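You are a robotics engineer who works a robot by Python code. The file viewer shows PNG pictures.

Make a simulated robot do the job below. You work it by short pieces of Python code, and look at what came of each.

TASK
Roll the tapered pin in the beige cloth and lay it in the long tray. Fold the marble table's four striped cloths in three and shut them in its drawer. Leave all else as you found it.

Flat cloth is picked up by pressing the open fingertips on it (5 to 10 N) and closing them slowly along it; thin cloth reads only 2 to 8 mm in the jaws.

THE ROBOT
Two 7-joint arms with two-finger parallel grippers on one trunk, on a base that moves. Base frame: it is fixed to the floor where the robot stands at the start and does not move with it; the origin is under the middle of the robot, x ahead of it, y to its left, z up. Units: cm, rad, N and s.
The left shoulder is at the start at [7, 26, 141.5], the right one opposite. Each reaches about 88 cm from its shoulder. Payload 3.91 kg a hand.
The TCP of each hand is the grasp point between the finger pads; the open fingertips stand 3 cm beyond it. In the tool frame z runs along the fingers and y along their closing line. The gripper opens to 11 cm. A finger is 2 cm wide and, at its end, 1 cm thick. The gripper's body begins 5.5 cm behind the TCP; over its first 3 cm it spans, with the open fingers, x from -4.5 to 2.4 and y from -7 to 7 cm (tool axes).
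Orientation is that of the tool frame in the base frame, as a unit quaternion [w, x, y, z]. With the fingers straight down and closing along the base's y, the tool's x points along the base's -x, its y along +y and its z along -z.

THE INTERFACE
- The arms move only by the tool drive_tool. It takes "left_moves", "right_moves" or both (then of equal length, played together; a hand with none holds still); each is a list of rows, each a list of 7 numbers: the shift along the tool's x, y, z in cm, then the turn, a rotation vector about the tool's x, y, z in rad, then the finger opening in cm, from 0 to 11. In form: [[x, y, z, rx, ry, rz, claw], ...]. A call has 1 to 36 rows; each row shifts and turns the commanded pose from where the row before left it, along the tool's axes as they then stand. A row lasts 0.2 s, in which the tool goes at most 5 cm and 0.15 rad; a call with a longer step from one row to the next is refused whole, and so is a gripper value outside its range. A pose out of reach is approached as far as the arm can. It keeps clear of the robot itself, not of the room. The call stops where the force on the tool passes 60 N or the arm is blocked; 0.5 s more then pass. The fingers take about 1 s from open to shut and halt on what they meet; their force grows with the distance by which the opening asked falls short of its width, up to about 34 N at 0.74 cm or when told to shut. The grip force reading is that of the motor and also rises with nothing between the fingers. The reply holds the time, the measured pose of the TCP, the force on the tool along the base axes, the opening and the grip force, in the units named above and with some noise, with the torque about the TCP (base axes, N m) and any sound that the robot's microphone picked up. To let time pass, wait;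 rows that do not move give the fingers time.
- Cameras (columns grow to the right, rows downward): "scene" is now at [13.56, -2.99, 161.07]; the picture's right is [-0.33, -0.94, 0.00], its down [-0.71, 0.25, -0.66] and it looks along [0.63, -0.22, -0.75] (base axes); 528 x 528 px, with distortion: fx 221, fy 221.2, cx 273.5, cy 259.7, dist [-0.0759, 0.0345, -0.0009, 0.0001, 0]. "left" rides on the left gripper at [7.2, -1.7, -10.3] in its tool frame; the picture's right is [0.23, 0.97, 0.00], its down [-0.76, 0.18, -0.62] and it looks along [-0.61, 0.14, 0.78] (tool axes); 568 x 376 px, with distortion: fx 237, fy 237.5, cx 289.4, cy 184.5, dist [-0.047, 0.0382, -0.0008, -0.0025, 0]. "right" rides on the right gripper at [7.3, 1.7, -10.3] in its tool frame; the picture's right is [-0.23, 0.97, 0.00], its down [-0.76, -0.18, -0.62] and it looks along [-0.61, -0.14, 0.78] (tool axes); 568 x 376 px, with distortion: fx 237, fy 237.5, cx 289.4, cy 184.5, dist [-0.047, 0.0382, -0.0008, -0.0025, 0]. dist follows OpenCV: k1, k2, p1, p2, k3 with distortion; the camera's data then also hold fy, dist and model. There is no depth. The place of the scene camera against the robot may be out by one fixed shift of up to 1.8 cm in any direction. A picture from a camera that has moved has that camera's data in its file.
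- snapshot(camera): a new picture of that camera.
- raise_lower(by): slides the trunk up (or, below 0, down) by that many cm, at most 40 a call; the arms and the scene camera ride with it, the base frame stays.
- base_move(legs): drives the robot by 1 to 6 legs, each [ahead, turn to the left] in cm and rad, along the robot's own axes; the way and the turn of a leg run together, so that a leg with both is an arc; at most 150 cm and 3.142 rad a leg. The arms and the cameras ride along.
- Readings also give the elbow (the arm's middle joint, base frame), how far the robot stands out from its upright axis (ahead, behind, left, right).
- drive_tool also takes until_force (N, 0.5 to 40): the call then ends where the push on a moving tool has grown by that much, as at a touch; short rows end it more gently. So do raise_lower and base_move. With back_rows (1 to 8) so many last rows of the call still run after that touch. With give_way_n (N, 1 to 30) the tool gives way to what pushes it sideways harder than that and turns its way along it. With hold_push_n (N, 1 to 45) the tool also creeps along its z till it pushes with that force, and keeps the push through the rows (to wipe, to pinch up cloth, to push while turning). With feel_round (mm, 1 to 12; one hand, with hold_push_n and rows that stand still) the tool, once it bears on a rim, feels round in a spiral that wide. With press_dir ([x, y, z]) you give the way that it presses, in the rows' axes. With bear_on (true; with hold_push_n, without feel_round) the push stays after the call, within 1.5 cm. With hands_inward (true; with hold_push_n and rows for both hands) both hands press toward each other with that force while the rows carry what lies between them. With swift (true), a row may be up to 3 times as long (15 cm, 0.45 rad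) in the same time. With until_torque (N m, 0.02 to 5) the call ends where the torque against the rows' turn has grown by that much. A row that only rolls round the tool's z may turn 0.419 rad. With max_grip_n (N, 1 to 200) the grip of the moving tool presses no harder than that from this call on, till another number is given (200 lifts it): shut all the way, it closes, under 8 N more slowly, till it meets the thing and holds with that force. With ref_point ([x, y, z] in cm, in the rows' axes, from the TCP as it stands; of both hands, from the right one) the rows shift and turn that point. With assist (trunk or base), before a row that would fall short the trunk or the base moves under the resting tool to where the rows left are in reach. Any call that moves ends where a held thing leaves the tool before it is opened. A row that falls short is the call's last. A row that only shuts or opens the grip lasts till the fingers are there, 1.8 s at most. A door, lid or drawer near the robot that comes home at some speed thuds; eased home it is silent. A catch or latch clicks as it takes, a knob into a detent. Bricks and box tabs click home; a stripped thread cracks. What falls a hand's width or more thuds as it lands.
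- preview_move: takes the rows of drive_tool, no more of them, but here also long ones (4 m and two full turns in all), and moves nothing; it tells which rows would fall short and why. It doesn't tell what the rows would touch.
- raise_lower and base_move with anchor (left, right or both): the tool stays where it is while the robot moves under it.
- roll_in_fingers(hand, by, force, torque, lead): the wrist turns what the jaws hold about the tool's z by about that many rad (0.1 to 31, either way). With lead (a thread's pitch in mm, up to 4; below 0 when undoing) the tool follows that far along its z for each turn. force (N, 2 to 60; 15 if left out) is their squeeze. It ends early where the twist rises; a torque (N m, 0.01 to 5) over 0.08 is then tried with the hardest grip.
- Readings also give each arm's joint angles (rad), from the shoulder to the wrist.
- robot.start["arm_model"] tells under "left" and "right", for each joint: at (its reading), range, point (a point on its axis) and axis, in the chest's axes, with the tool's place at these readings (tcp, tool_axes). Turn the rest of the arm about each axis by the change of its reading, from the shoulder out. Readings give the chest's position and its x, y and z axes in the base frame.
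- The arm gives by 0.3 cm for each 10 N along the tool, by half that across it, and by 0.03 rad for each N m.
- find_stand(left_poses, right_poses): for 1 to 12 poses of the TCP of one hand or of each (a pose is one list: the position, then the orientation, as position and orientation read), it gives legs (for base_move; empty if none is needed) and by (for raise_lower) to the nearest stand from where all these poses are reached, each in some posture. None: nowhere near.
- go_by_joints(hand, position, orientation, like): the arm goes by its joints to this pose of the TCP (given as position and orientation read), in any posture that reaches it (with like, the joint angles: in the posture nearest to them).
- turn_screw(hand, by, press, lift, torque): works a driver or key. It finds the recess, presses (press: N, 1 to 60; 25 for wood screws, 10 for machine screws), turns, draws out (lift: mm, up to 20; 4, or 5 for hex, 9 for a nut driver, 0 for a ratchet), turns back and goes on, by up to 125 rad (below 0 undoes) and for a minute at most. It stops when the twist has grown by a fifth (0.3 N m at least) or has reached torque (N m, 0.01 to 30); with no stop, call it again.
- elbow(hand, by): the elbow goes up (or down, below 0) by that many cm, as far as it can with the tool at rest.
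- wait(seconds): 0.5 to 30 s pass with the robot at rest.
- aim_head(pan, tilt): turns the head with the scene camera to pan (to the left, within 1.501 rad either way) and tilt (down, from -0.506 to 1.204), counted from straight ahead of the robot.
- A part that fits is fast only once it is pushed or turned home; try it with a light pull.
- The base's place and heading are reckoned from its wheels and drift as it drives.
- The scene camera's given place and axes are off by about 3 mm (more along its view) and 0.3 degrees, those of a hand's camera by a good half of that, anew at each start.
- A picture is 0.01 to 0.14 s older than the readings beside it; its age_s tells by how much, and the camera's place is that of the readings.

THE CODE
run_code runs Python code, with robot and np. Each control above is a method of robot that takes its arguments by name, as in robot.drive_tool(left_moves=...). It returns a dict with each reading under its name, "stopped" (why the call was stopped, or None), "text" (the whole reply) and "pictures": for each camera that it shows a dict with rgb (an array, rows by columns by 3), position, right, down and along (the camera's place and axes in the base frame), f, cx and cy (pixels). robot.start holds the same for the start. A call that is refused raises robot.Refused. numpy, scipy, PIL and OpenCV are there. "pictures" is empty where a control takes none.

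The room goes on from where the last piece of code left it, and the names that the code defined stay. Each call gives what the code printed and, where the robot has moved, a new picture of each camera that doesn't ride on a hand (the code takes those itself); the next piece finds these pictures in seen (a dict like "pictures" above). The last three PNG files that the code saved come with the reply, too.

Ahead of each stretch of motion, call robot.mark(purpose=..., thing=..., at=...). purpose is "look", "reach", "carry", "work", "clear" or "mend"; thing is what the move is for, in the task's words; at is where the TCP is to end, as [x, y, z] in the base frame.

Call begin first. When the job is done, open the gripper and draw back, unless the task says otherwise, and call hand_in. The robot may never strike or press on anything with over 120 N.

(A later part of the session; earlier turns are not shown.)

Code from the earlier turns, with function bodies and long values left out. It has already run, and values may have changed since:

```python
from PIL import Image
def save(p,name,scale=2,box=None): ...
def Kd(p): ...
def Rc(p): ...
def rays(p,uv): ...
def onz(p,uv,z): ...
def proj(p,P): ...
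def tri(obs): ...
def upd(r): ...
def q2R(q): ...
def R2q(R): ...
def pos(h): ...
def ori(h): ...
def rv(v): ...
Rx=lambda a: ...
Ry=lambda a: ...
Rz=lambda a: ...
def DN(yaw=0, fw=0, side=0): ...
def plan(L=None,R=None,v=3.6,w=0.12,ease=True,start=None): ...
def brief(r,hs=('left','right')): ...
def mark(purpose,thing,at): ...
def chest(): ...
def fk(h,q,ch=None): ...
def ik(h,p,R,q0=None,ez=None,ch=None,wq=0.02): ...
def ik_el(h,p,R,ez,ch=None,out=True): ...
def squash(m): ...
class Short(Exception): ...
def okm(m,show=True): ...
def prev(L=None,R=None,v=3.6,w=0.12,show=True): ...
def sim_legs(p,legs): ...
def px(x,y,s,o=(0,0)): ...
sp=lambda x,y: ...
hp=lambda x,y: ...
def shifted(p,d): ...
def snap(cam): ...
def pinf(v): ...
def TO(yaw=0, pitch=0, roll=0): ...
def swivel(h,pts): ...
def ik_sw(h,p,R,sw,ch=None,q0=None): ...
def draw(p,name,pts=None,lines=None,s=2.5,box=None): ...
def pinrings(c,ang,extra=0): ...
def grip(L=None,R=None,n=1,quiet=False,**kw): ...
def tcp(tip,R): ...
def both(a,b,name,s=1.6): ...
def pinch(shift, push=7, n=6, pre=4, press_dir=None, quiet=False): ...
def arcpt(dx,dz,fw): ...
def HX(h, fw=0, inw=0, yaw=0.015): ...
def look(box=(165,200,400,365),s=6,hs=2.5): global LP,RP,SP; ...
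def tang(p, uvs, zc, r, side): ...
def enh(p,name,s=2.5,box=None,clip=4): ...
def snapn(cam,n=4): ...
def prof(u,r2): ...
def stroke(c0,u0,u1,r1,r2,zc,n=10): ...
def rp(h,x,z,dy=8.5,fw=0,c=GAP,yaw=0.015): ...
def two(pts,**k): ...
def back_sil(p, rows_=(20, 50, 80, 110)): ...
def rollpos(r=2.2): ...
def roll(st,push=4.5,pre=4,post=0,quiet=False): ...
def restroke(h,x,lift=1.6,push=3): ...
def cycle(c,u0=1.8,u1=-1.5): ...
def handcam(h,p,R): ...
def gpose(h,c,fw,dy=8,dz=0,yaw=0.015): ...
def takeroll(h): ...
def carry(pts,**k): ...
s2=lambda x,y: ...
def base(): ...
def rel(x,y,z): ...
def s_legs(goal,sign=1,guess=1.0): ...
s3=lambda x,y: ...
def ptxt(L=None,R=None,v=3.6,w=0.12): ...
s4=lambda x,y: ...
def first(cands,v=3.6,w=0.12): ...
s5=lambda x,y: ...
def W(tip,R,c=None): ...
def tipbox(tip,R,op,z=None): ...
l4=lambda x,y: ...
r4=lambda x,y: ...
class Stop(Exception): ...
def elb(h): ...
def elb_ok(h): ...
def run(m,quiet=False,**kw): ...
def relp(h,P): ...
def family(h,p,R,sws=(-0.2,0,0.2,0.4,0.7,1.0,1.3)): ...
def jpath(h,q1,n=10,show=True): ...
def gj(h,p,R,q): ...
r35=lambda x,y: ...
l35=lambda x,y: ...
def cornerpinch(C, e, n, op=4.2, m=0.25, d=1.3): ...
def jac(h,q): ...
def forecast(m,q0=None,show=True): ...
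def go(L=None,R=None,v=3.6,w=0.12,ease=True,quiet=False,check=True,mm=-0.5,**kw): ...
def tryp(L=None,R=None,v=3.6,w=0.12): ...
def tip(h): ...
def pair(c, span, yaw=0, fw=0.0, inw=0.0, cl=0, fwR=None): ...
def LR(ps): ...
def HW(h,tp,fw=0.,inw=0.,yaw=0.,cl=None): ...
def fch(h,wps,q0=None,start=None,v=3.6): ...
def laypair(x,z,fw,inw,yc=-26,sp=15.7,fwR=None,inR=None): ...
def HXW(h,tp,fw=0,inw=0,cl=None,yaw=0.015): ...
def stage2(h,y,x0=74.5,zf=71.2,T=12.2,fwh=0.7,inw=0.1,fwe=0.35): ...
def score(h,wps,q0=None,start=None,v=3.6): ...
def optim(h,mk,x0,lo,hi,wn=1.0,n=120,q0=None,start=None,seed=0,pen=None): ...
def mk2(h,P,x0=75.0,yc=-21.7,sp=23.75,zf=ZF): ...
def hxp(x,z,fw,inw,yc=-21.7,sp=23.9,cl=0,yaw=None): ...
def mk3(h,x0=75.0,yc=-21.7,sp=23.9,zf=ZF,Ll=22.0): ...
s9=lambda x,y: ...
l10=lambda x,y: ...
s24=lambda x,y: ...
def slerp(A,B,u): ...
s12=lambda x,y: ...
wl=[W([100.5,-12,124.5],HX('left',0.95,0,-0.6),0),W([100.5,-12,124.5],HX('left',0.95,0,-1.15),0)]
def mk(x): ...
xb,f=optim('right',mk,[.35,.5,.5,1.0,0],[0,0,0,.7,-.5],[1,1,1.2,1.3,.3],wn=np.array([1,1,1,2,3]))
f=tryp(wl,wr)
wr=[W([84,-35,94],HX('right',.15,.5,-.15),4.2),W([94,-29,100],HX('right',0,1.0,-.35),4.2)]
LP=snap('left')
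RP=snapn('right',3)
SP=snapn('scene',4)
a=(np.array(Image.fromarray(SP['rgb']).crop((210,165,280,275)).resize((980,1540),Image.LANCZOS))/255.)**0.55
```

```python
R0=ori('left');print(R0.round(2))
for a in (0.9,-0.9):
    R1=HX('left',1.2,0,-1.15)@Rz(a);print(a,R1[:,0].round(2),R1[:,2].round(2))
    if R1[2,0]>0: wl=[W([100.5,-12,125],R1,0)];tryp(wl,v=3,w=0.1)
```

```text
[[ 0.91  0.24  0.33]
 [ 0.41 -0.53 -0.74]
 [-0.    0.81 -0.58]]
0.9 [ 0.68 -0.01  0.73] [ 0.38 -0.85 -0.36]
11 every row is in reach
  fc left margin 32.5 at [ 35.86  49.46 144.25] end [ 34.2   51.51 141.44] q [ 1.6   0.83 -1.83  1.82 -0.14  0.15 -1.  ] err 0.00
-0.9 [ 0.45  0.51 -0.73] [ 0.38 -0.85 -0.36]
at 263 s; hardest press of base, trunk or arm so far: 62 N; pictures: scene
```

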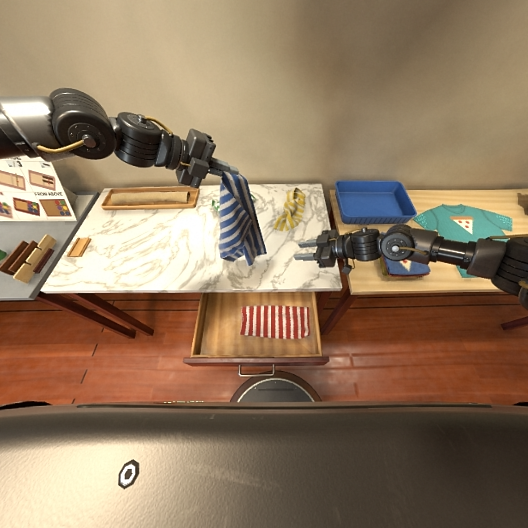

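```python
R1=HX('left',1.2,0,-1.15)@Rz(1.1)
mark('work','blue striped cloth',tcp([100.5,-12.5,127],R1))
go(L=[W([100.5,-12.5,127],R1,0)],v=3,w=0.1)
r=upd(robot.wait(seconds=1))
def gam(p,name,box,s,g=0.6):
    im=Image.fromarray(p['rgb']).crop(box);im=im.resize((int(im.width*s),int(im.height*s)),Image.LANCZOS);Image.fromarray(((np.array(im)/255.)**g*255).astype('u1')).save(name)
SP=snapn('scene',2);RP=snap('right');LP=snap('left');gam(SP,'s.png',(200,150,300,280),11);gam(RP,'r.png',(0,0,568,376),2.5,0.7);save(LP,'l.png',2.5)
```

```text
t 266.4 stopped=None
 l p=[99.31, -9.93, 128.07] F=[0.3, 0.4, -0.4] open=0.20 g=34.1 elb=[73.2, 29.7, 142.7] j=[1.641, 0.824, -1.833, 1.827, -0.157, 0.148, -1.169]
  >> left joints allow a turn about the tool's z of: [1.92, -4.363] | hardest press of base, trunk or arm so far: 62 N | stops so far: 2
at 269 s; hardest press of base, trunk or arm so far: 62 N; pictures: scene, s.png, r.png, l.png
```

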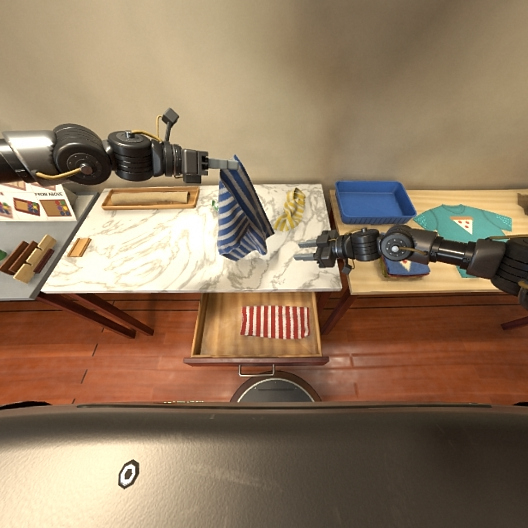

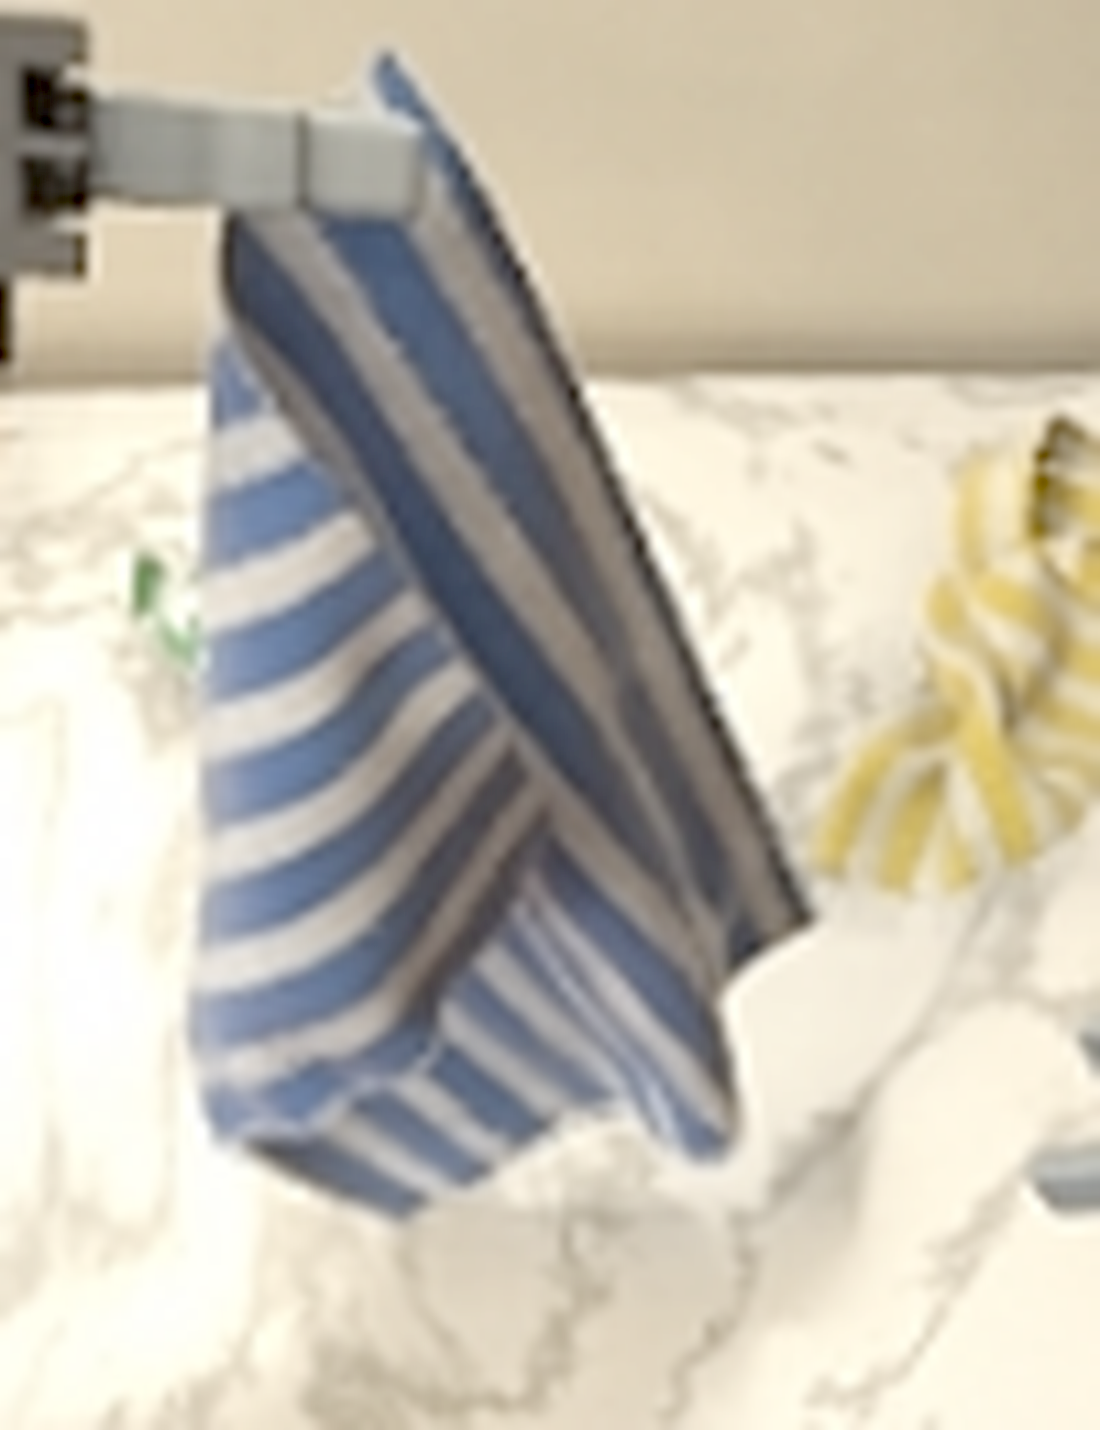

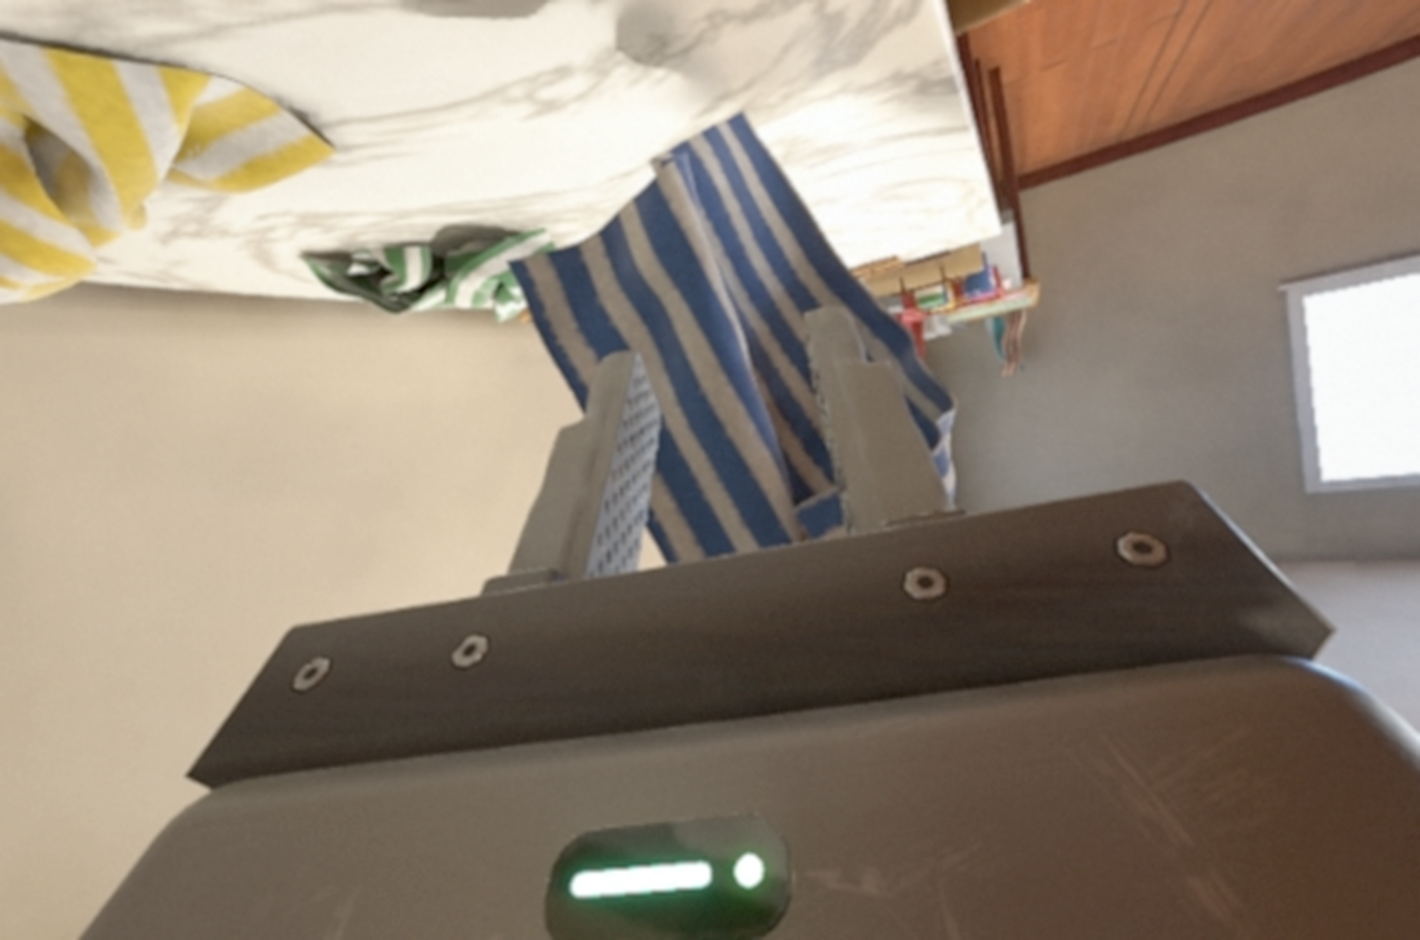

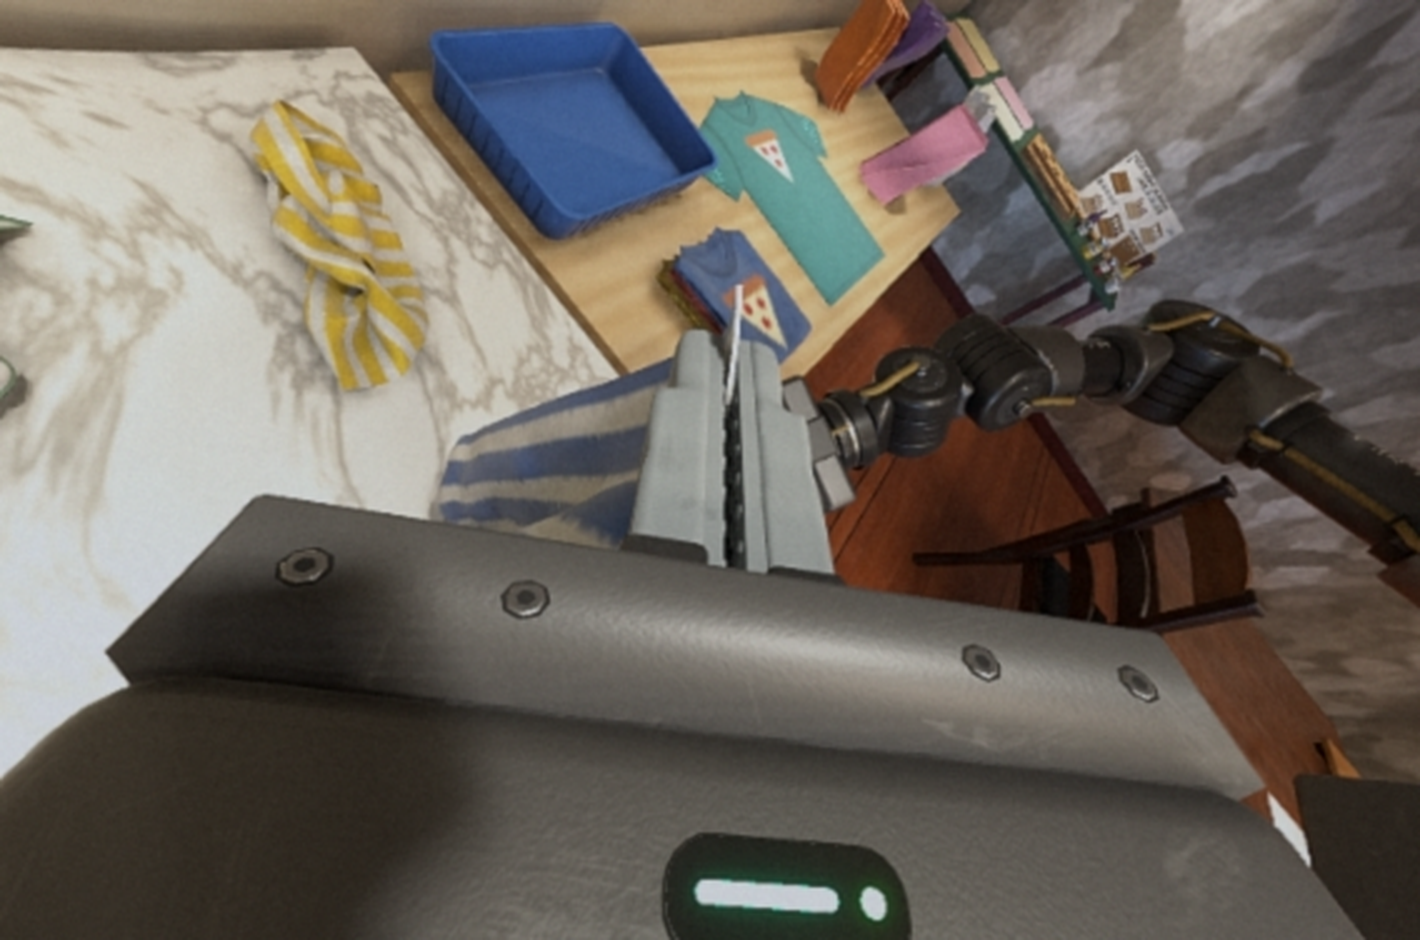

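```python
R1=HX('left',1.75,0,-1.15)@Rz(1.45);print(R1.round(2))
wl=[W([100.5,-13,127],R1,0)];tryp(wl,v=3,w=0.1)
mark('work','blue striped cloth',wl[0][0])
go(L=wl,v=3,w=0.1)
r=upd(robot.wait(seconds=1))
SP=snapn('scene',2);RP=snap('right');gam(SP,'s.png',(200,150,300,280),11);gam(RP,'r.png',(0,0,568,376),2.5,0.7)
```

```text
[[ 0.04 -0.91  0.4 ]
 [ 0.21 -0.39 -0.9 ]
 [ 0.98  0.12  0.18]]
8 every row is in reach
  fc left margin 33.4 at [ 33.5   50.4  131.78] end [ 33.5   50.4  131.78] q [ 1.24  0.79 -1.76  1.71  0.5   0.31 -1.69] err 0.01
t 270.6 stopped=None
 l p=[99.28, -10.31, 126.45] F=[0.0, 0.4, 0.0] open=0.20 g=34.5 elb=[72.5, 28.7, 132.0] j=[1.255, 0.792, -1.773, 1.71, 0.497, 0.298, -1.689]
  >> left joints allow a turn about the tool's z of: [1.396, -5.061] | hardest press of base, trunk or arm so far: 62 N | stops so far: 2
at 274 s; hardest press of base, trunk or arm so far: 62 N; pictures: scene, s.png, r.png
```

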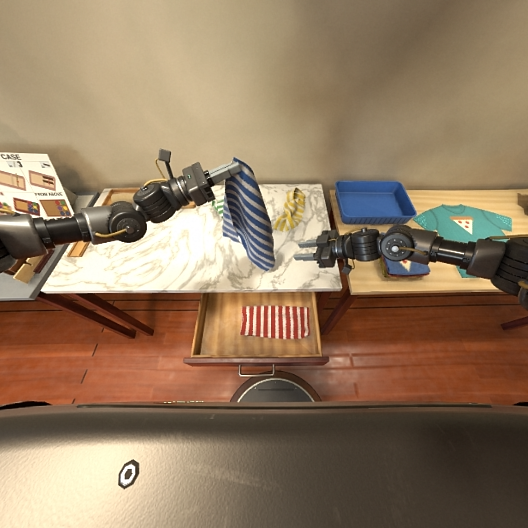

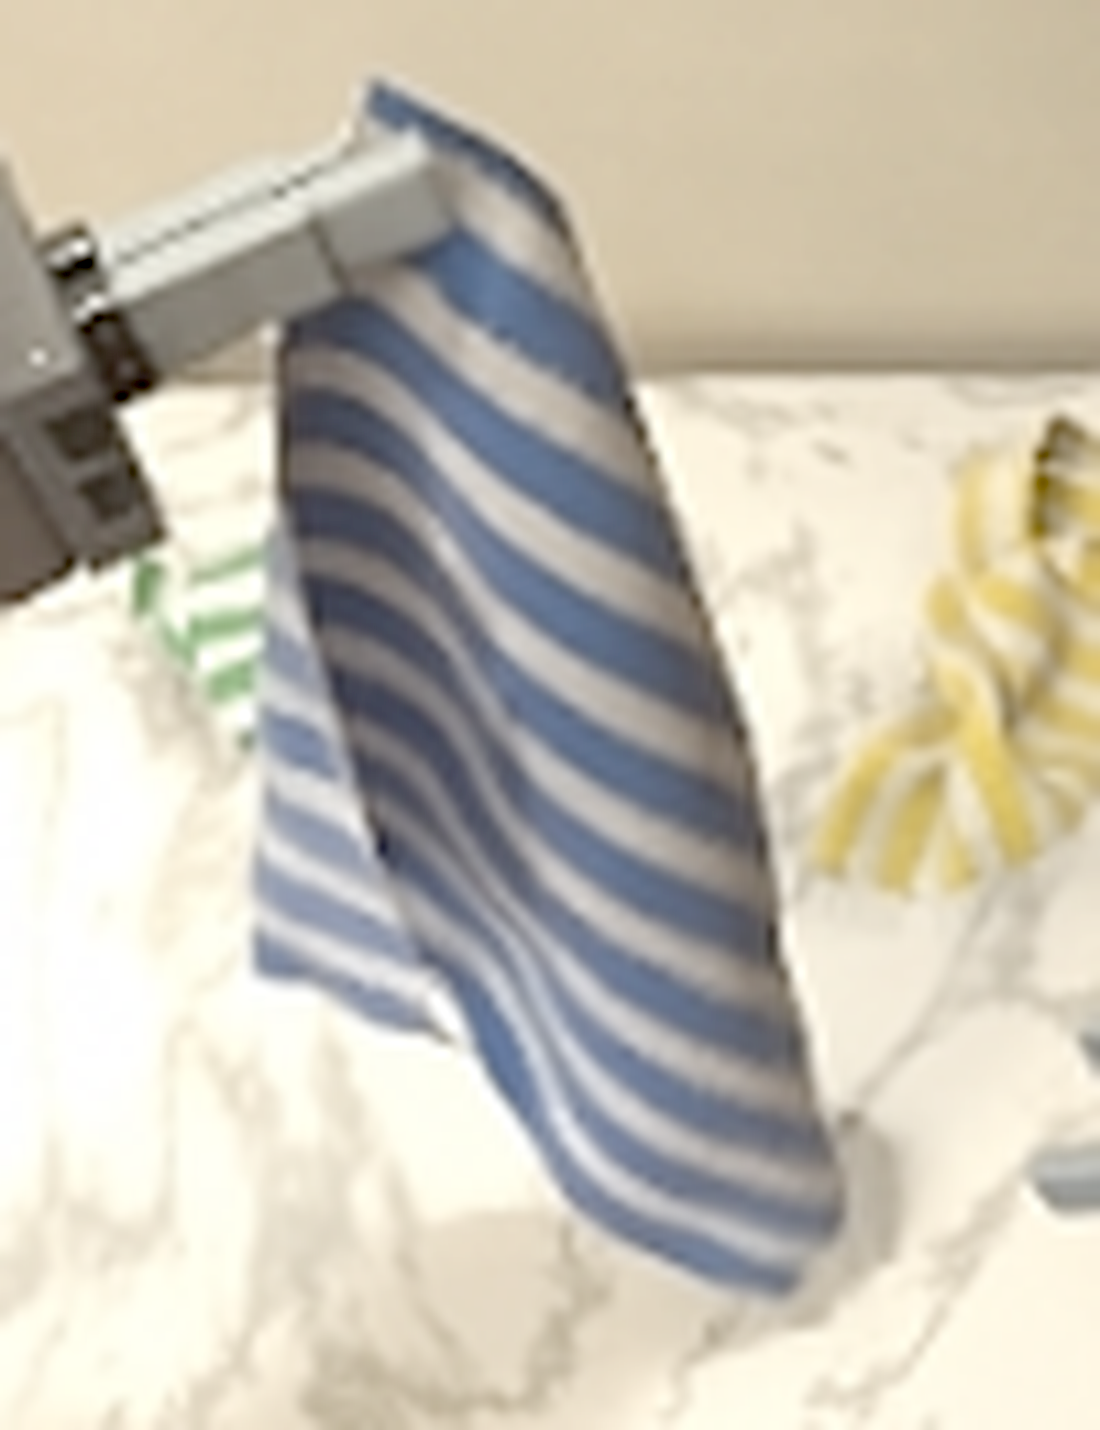

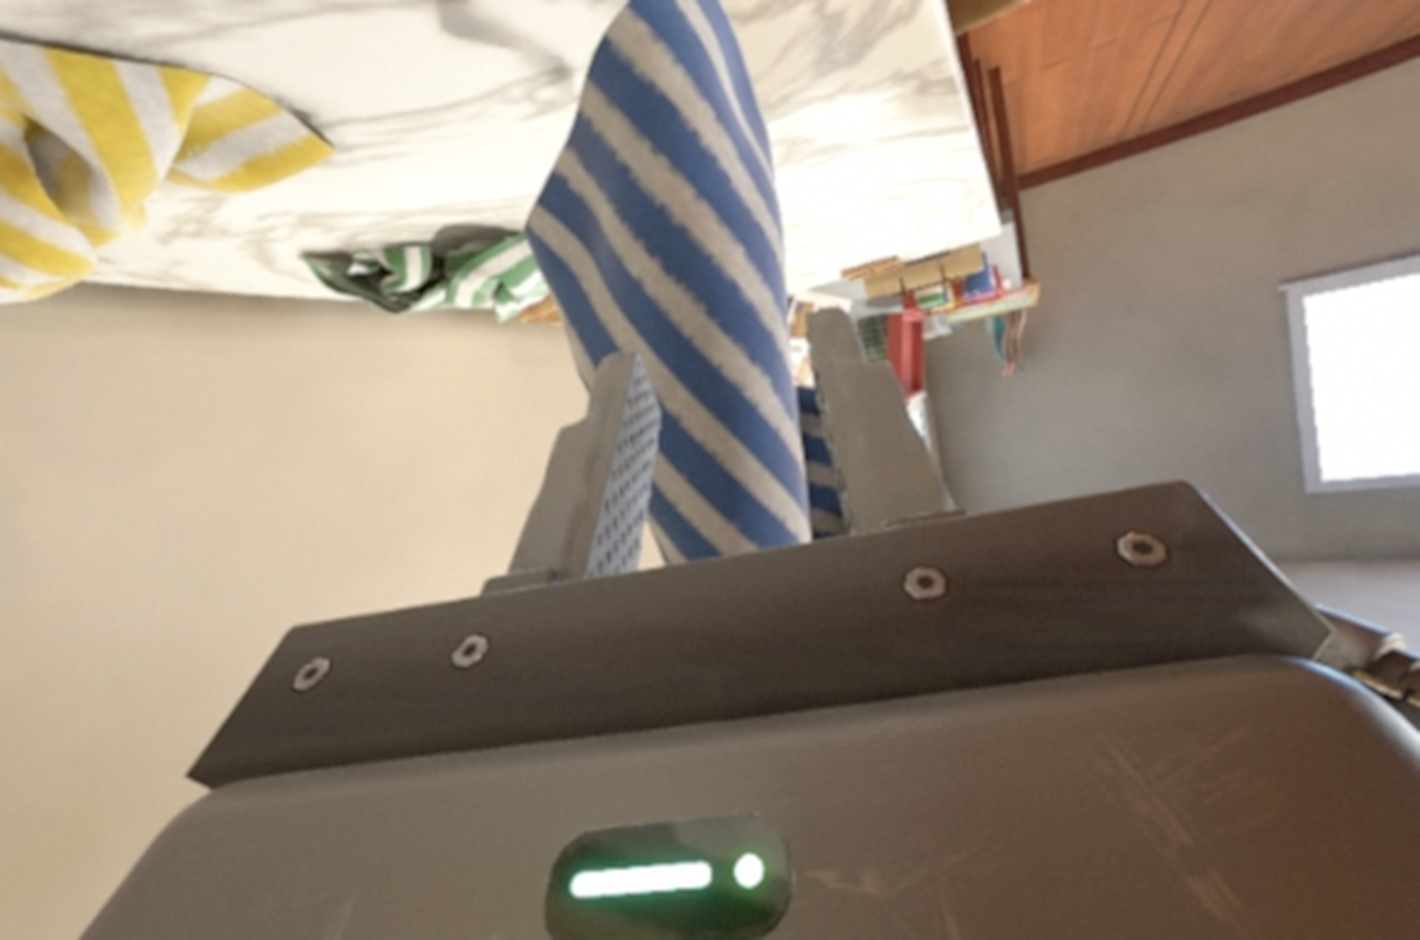

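```python
R1=HX('left',1.75,0,-0.3)@Rz(1.45)
wl=[W([100.5,-13,127],R1,0)];tryp(wl,v=3,w=0.1)
mark('work','blue striped cloth',wl[0][0])
go(L=wl,v=3,w=0.09)
r=upd(robot.wait(seconds=1.5))
SP=snapn('scene',2);RP=snap('right');gam(SP,'s.png',(200,150,320,290),10);gam(RP,'r.png',(0,0,568,376),2.5,0.7)
```

```text
10 every row is in reach
  fc left margin 24.2 at [ 33.84  41.2  120.37] end [ 33.84  41.2  120.37] q [ 0.92  0.5  -1.6   2.05  1.2  -0.66 -2.69] err 0.00
t 280.8 stopped=None
 l p=[97.73, -12.13, 126.51] F=[-0.7, -0.1, -0.1] open=0.20 g=34.3 elb=[72.9, 19.5, 120.6] j=[0.925, 0.506, -1.616, 2.053, 1.204, -0.67, -2.683]
  >> left joints allow a turn about the tool's z of: [0.349, -5.76] | hardest press of base, trunk or arm so far: 62 N | stops so far: 2
at 283 s; hardest press of base, trunk or arm so far: 62 N; pictures: scene, s.png, r.png
```

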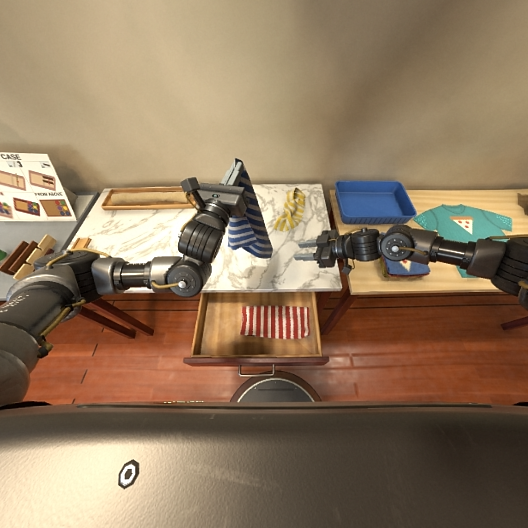

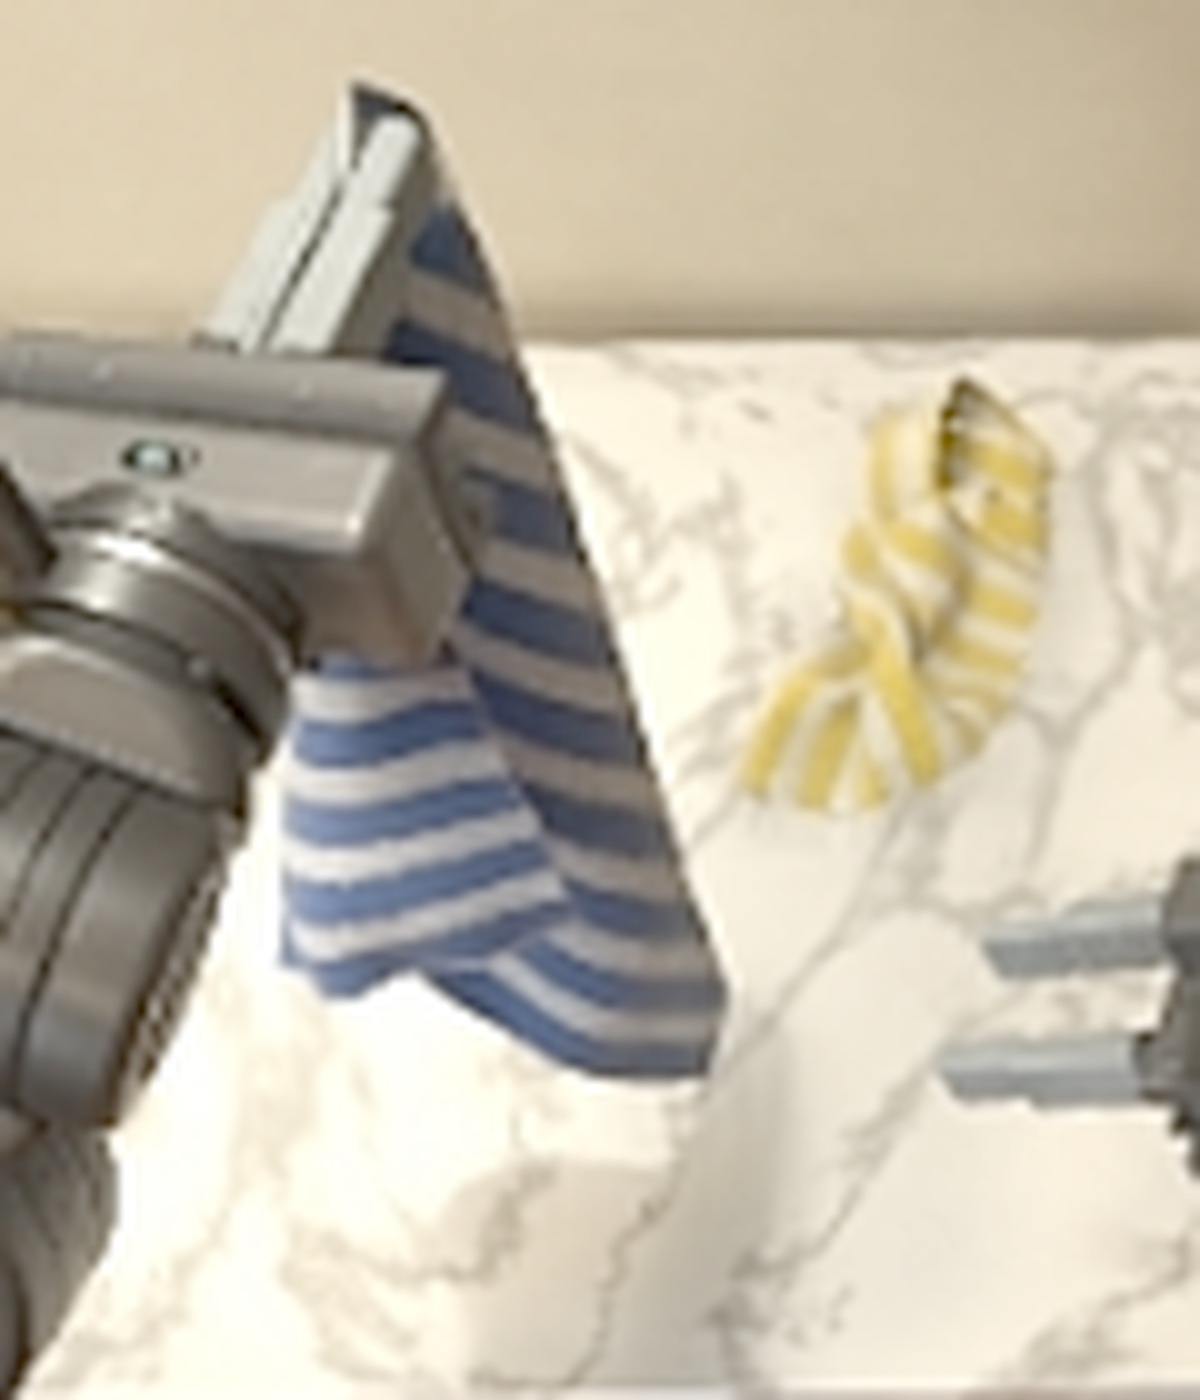

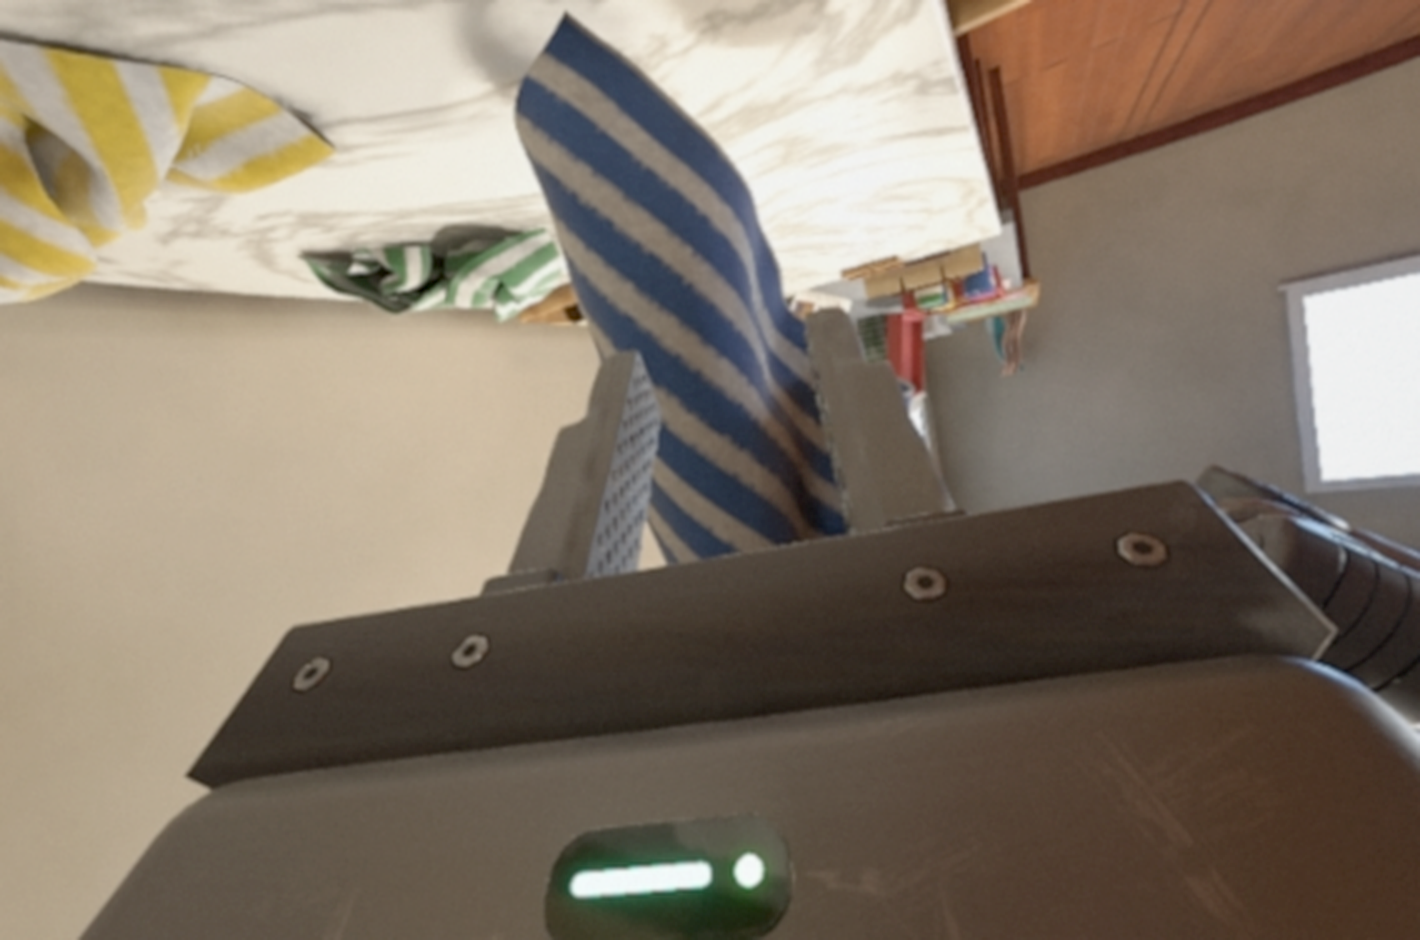

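```python
s10=lambda x,y:px(x,y,10,(200,150))
for z in (101,103,104,105,106): print(z,onz(SP,[s10(578,918),s10(490,962),s10(420,975),s10(340,997),s10(468,672)],z).round(1).tolist(),proj(RP,onz(SP,[s10(578,918)],z))*2.5)
print(tip('right'),ori('right').round(2))
```

```text
101 [[97.4, -16.0, 101.0], [95.6, -13.2, 101.0], [95.0, -10.9, 101.0], [94.1, -8.4, 101.0], [108.6, -11.5, 101.0]] [[783.52 390.46]]
103 [[95.9, -16.2, 103.0], [94.1, -13.5, 103.0], [93.6, -11.3, 103.0], [92.7, -8.8, 103.0], [106.7, -11.9, 103.0]] [[820.25 427.68]]
104 [[95.1, -16.3, 104.0], [93.4, -13.6, 104.0], [92.8, -11.5, 104.0], [92.0, -9.1, 104.0], [105.7, -12.1, 104.0]] [[839.25 446.99]]
105 [[94.3, -16.4, 105.0], [92.6, -13.8, 105.0], [92.1, -11.7, 105.0], [91.3, -9.3, 105.0], [104.7, -12.2, 105.0]] [[858.7  466.77]]
106 [[93.6, -16.5, 106.0], [91.9, -13.9, 106.0], [91.4, -11.9, 106.0], [90.6, -9.5, 106.0], [103.8, -12.4, 106.0]] [[878.59 487.03]]
[ 93.93 -28.97 100.05] [[-0.18 -0.94  0.29]
 [-0.5   0.34  0.79]
 [-0.84 -0.   -0.54]]
at 283 s; hardest press of base, trunk or arm so far: 62 N; pictures: none, as the robot has not moved
```

```python
R1=HX('left',1.75,0,-0.65)@Rz(1.45)
wl=[W([98.5,-14.5,127],R1,0)];wr=[W([91.6,-22,106],HX('right',0,1.4,-0.1),4.5)];tryp(wl,wr,v=2,w=0.07)
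mark('reach','blue striped cloth',wr[0][0])
go(L=wl,R=wr,v=2,w=0.07)
r=upd(robot.wait(seconds=1))
SP=snapn('scene',2);RP=snap('right');gam(SP,'s.png',(200,150,320,290),10);gam(RP,'r.png',(0,0,568,376),2.5,0.7)
```

```text
9 every row is in reach
  fc left margin 24.8 at [ 33.99  41.75 120.95] end [ 33.37  47.9  126.7 ] q [ 1.09  0.71 -1.75  2.06  0.82 -0.43 -2.19] err 0.01
  fc right margin 27.9 at [ 33.66  44.89 122.19] end [ 33.66  44.89 122.19] q [ 0.95  0.59 -1.55  1.52 -0.11  0.45  0.91] err 0.01
t 285.4 stopped=None
 l p=[96.11, -12.71, 126.5] F=[-0.5, 0.0, -0.3] open=0.20 g=34.0 elb=[72.1, 26.2, 126.4] j=[1.072, 0.709, -1.728, 2.065, 0.81, -0.428, -2.194]
 r p=[91.33, -24.89, 106.52] F=[2.0, 1.1, 0.8] open=4.35 g=0.1 elb=[72.8, -66.6, 122.3] j=[0.951, 0.592, -1.559, 1.529, -0.103, 0.442, 0.916]
  >> left joints allow a turn about the tool's z of: [0.873, -5.236] | right joints allow a turn about the tool's z of: [2.618, -4.363] | hardest press of base, trunk or arm so far: 62 N | stops so far: 2
at 287 s; hardest press of base, trunk or arm so far: 62 N; pictures: scene, s.png, r.png
```

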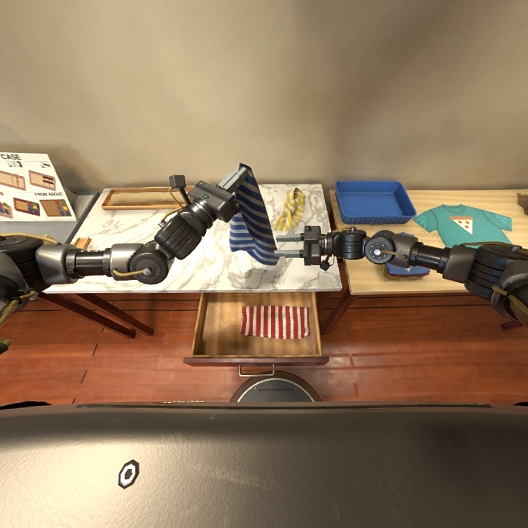

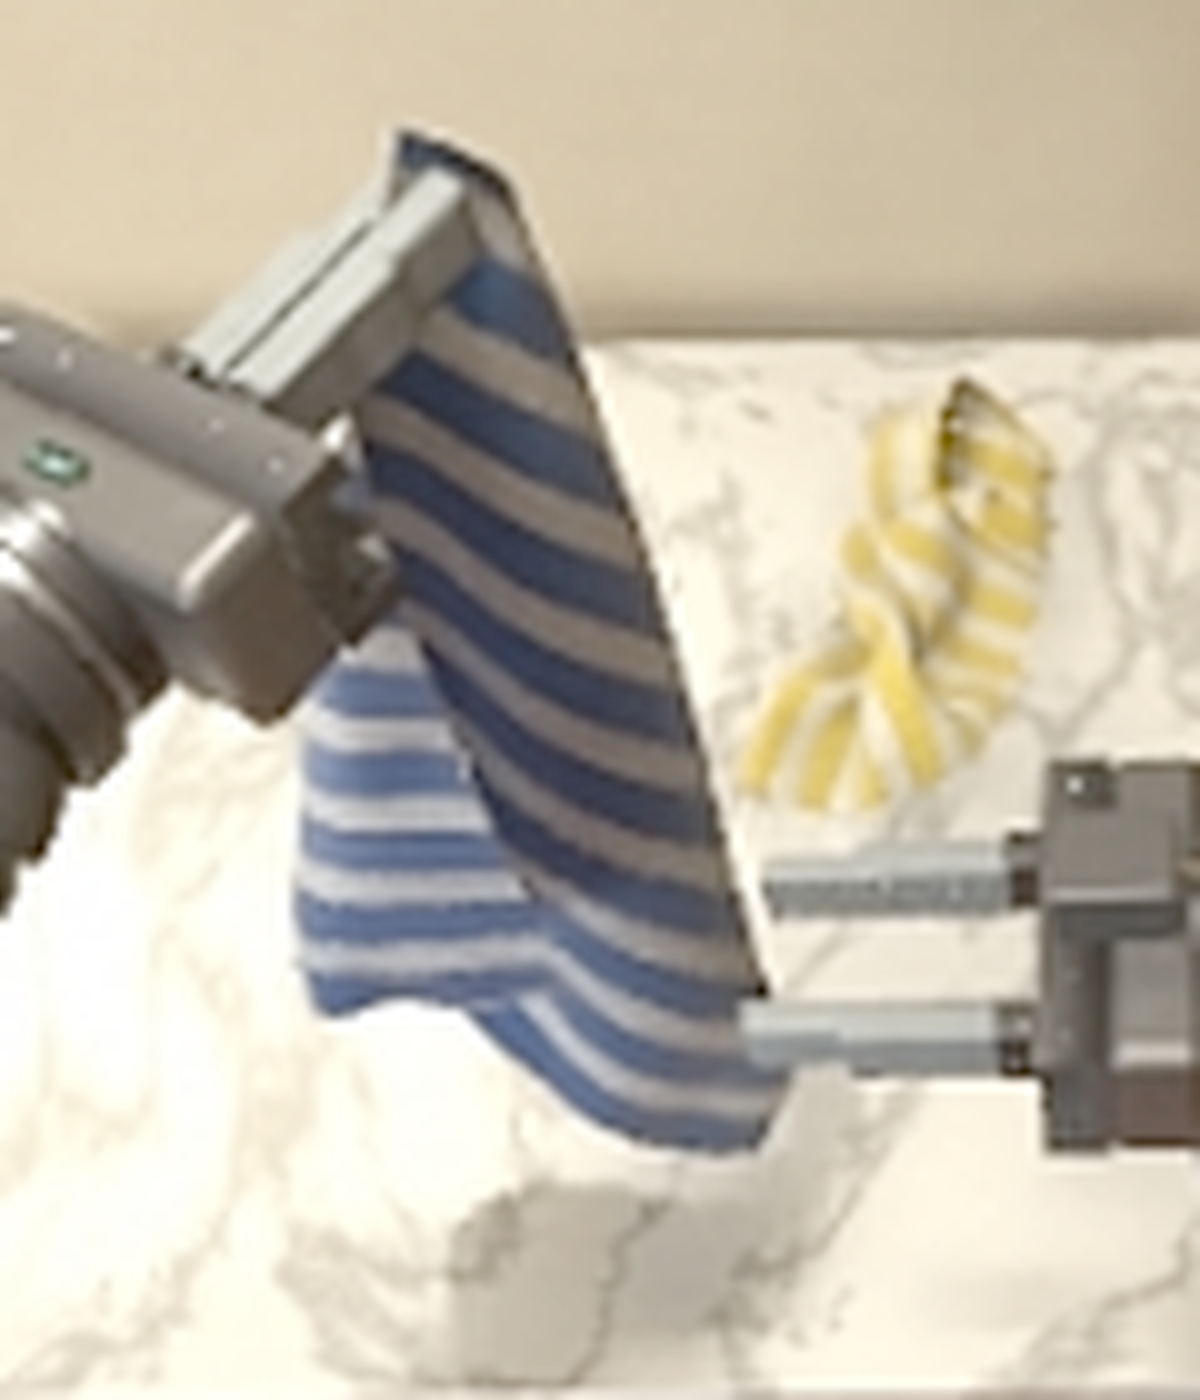

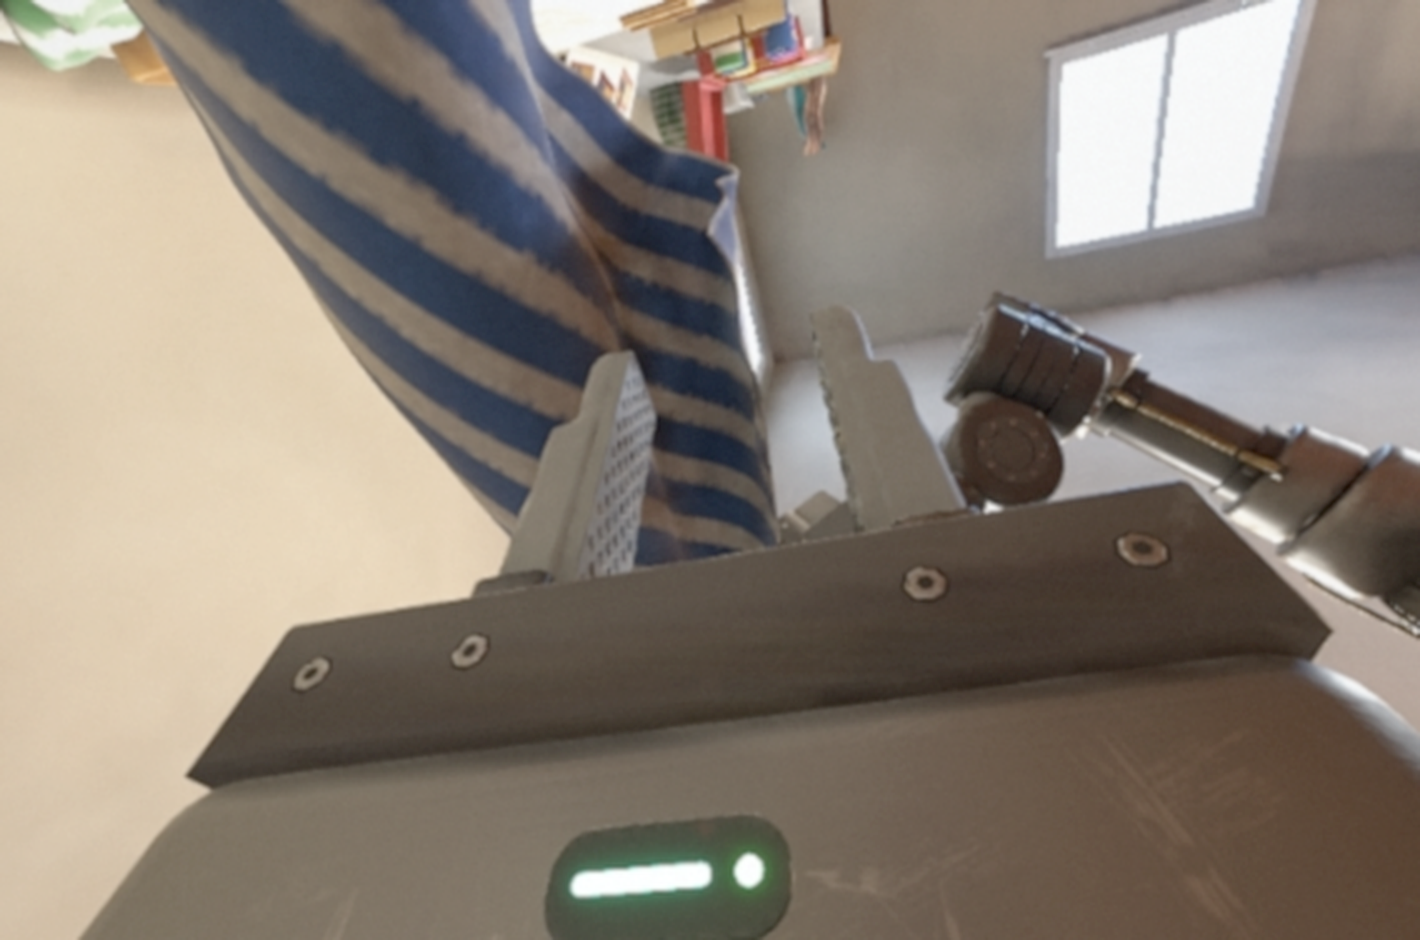

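```python
RP=snapn('right',2);SP=snapn('scene',3)
gam(RP,'r.png',(240,50,350,230),8,0.7);gam(SP,'s.png',(222,212,272,262),24,0.8)
for a,b in (((718,181),(575,995)),((708,232),(550,935)),((738,172),(330,1015))):
    print(tri([(RP,hp(*a)),(SP,s10(*b))]))
```

```text
(array([ 92.33, -16.14, 102.49]), [array([-6. ,  7.1]), array([-0.3,  2.2])])
(array([ 93.29, -15.34, 104.09]), [array([-6.6,  8. ]), array([-0.6,  2.7])])
(array([ 92.24,  -8.45, 102.37]), [array([-1.1,  1.3]), array([-0.1,  0.5])])
at 287 s; hardest press of base, trunk or arm so far: 62 N; pictures: r.png, s.png
```

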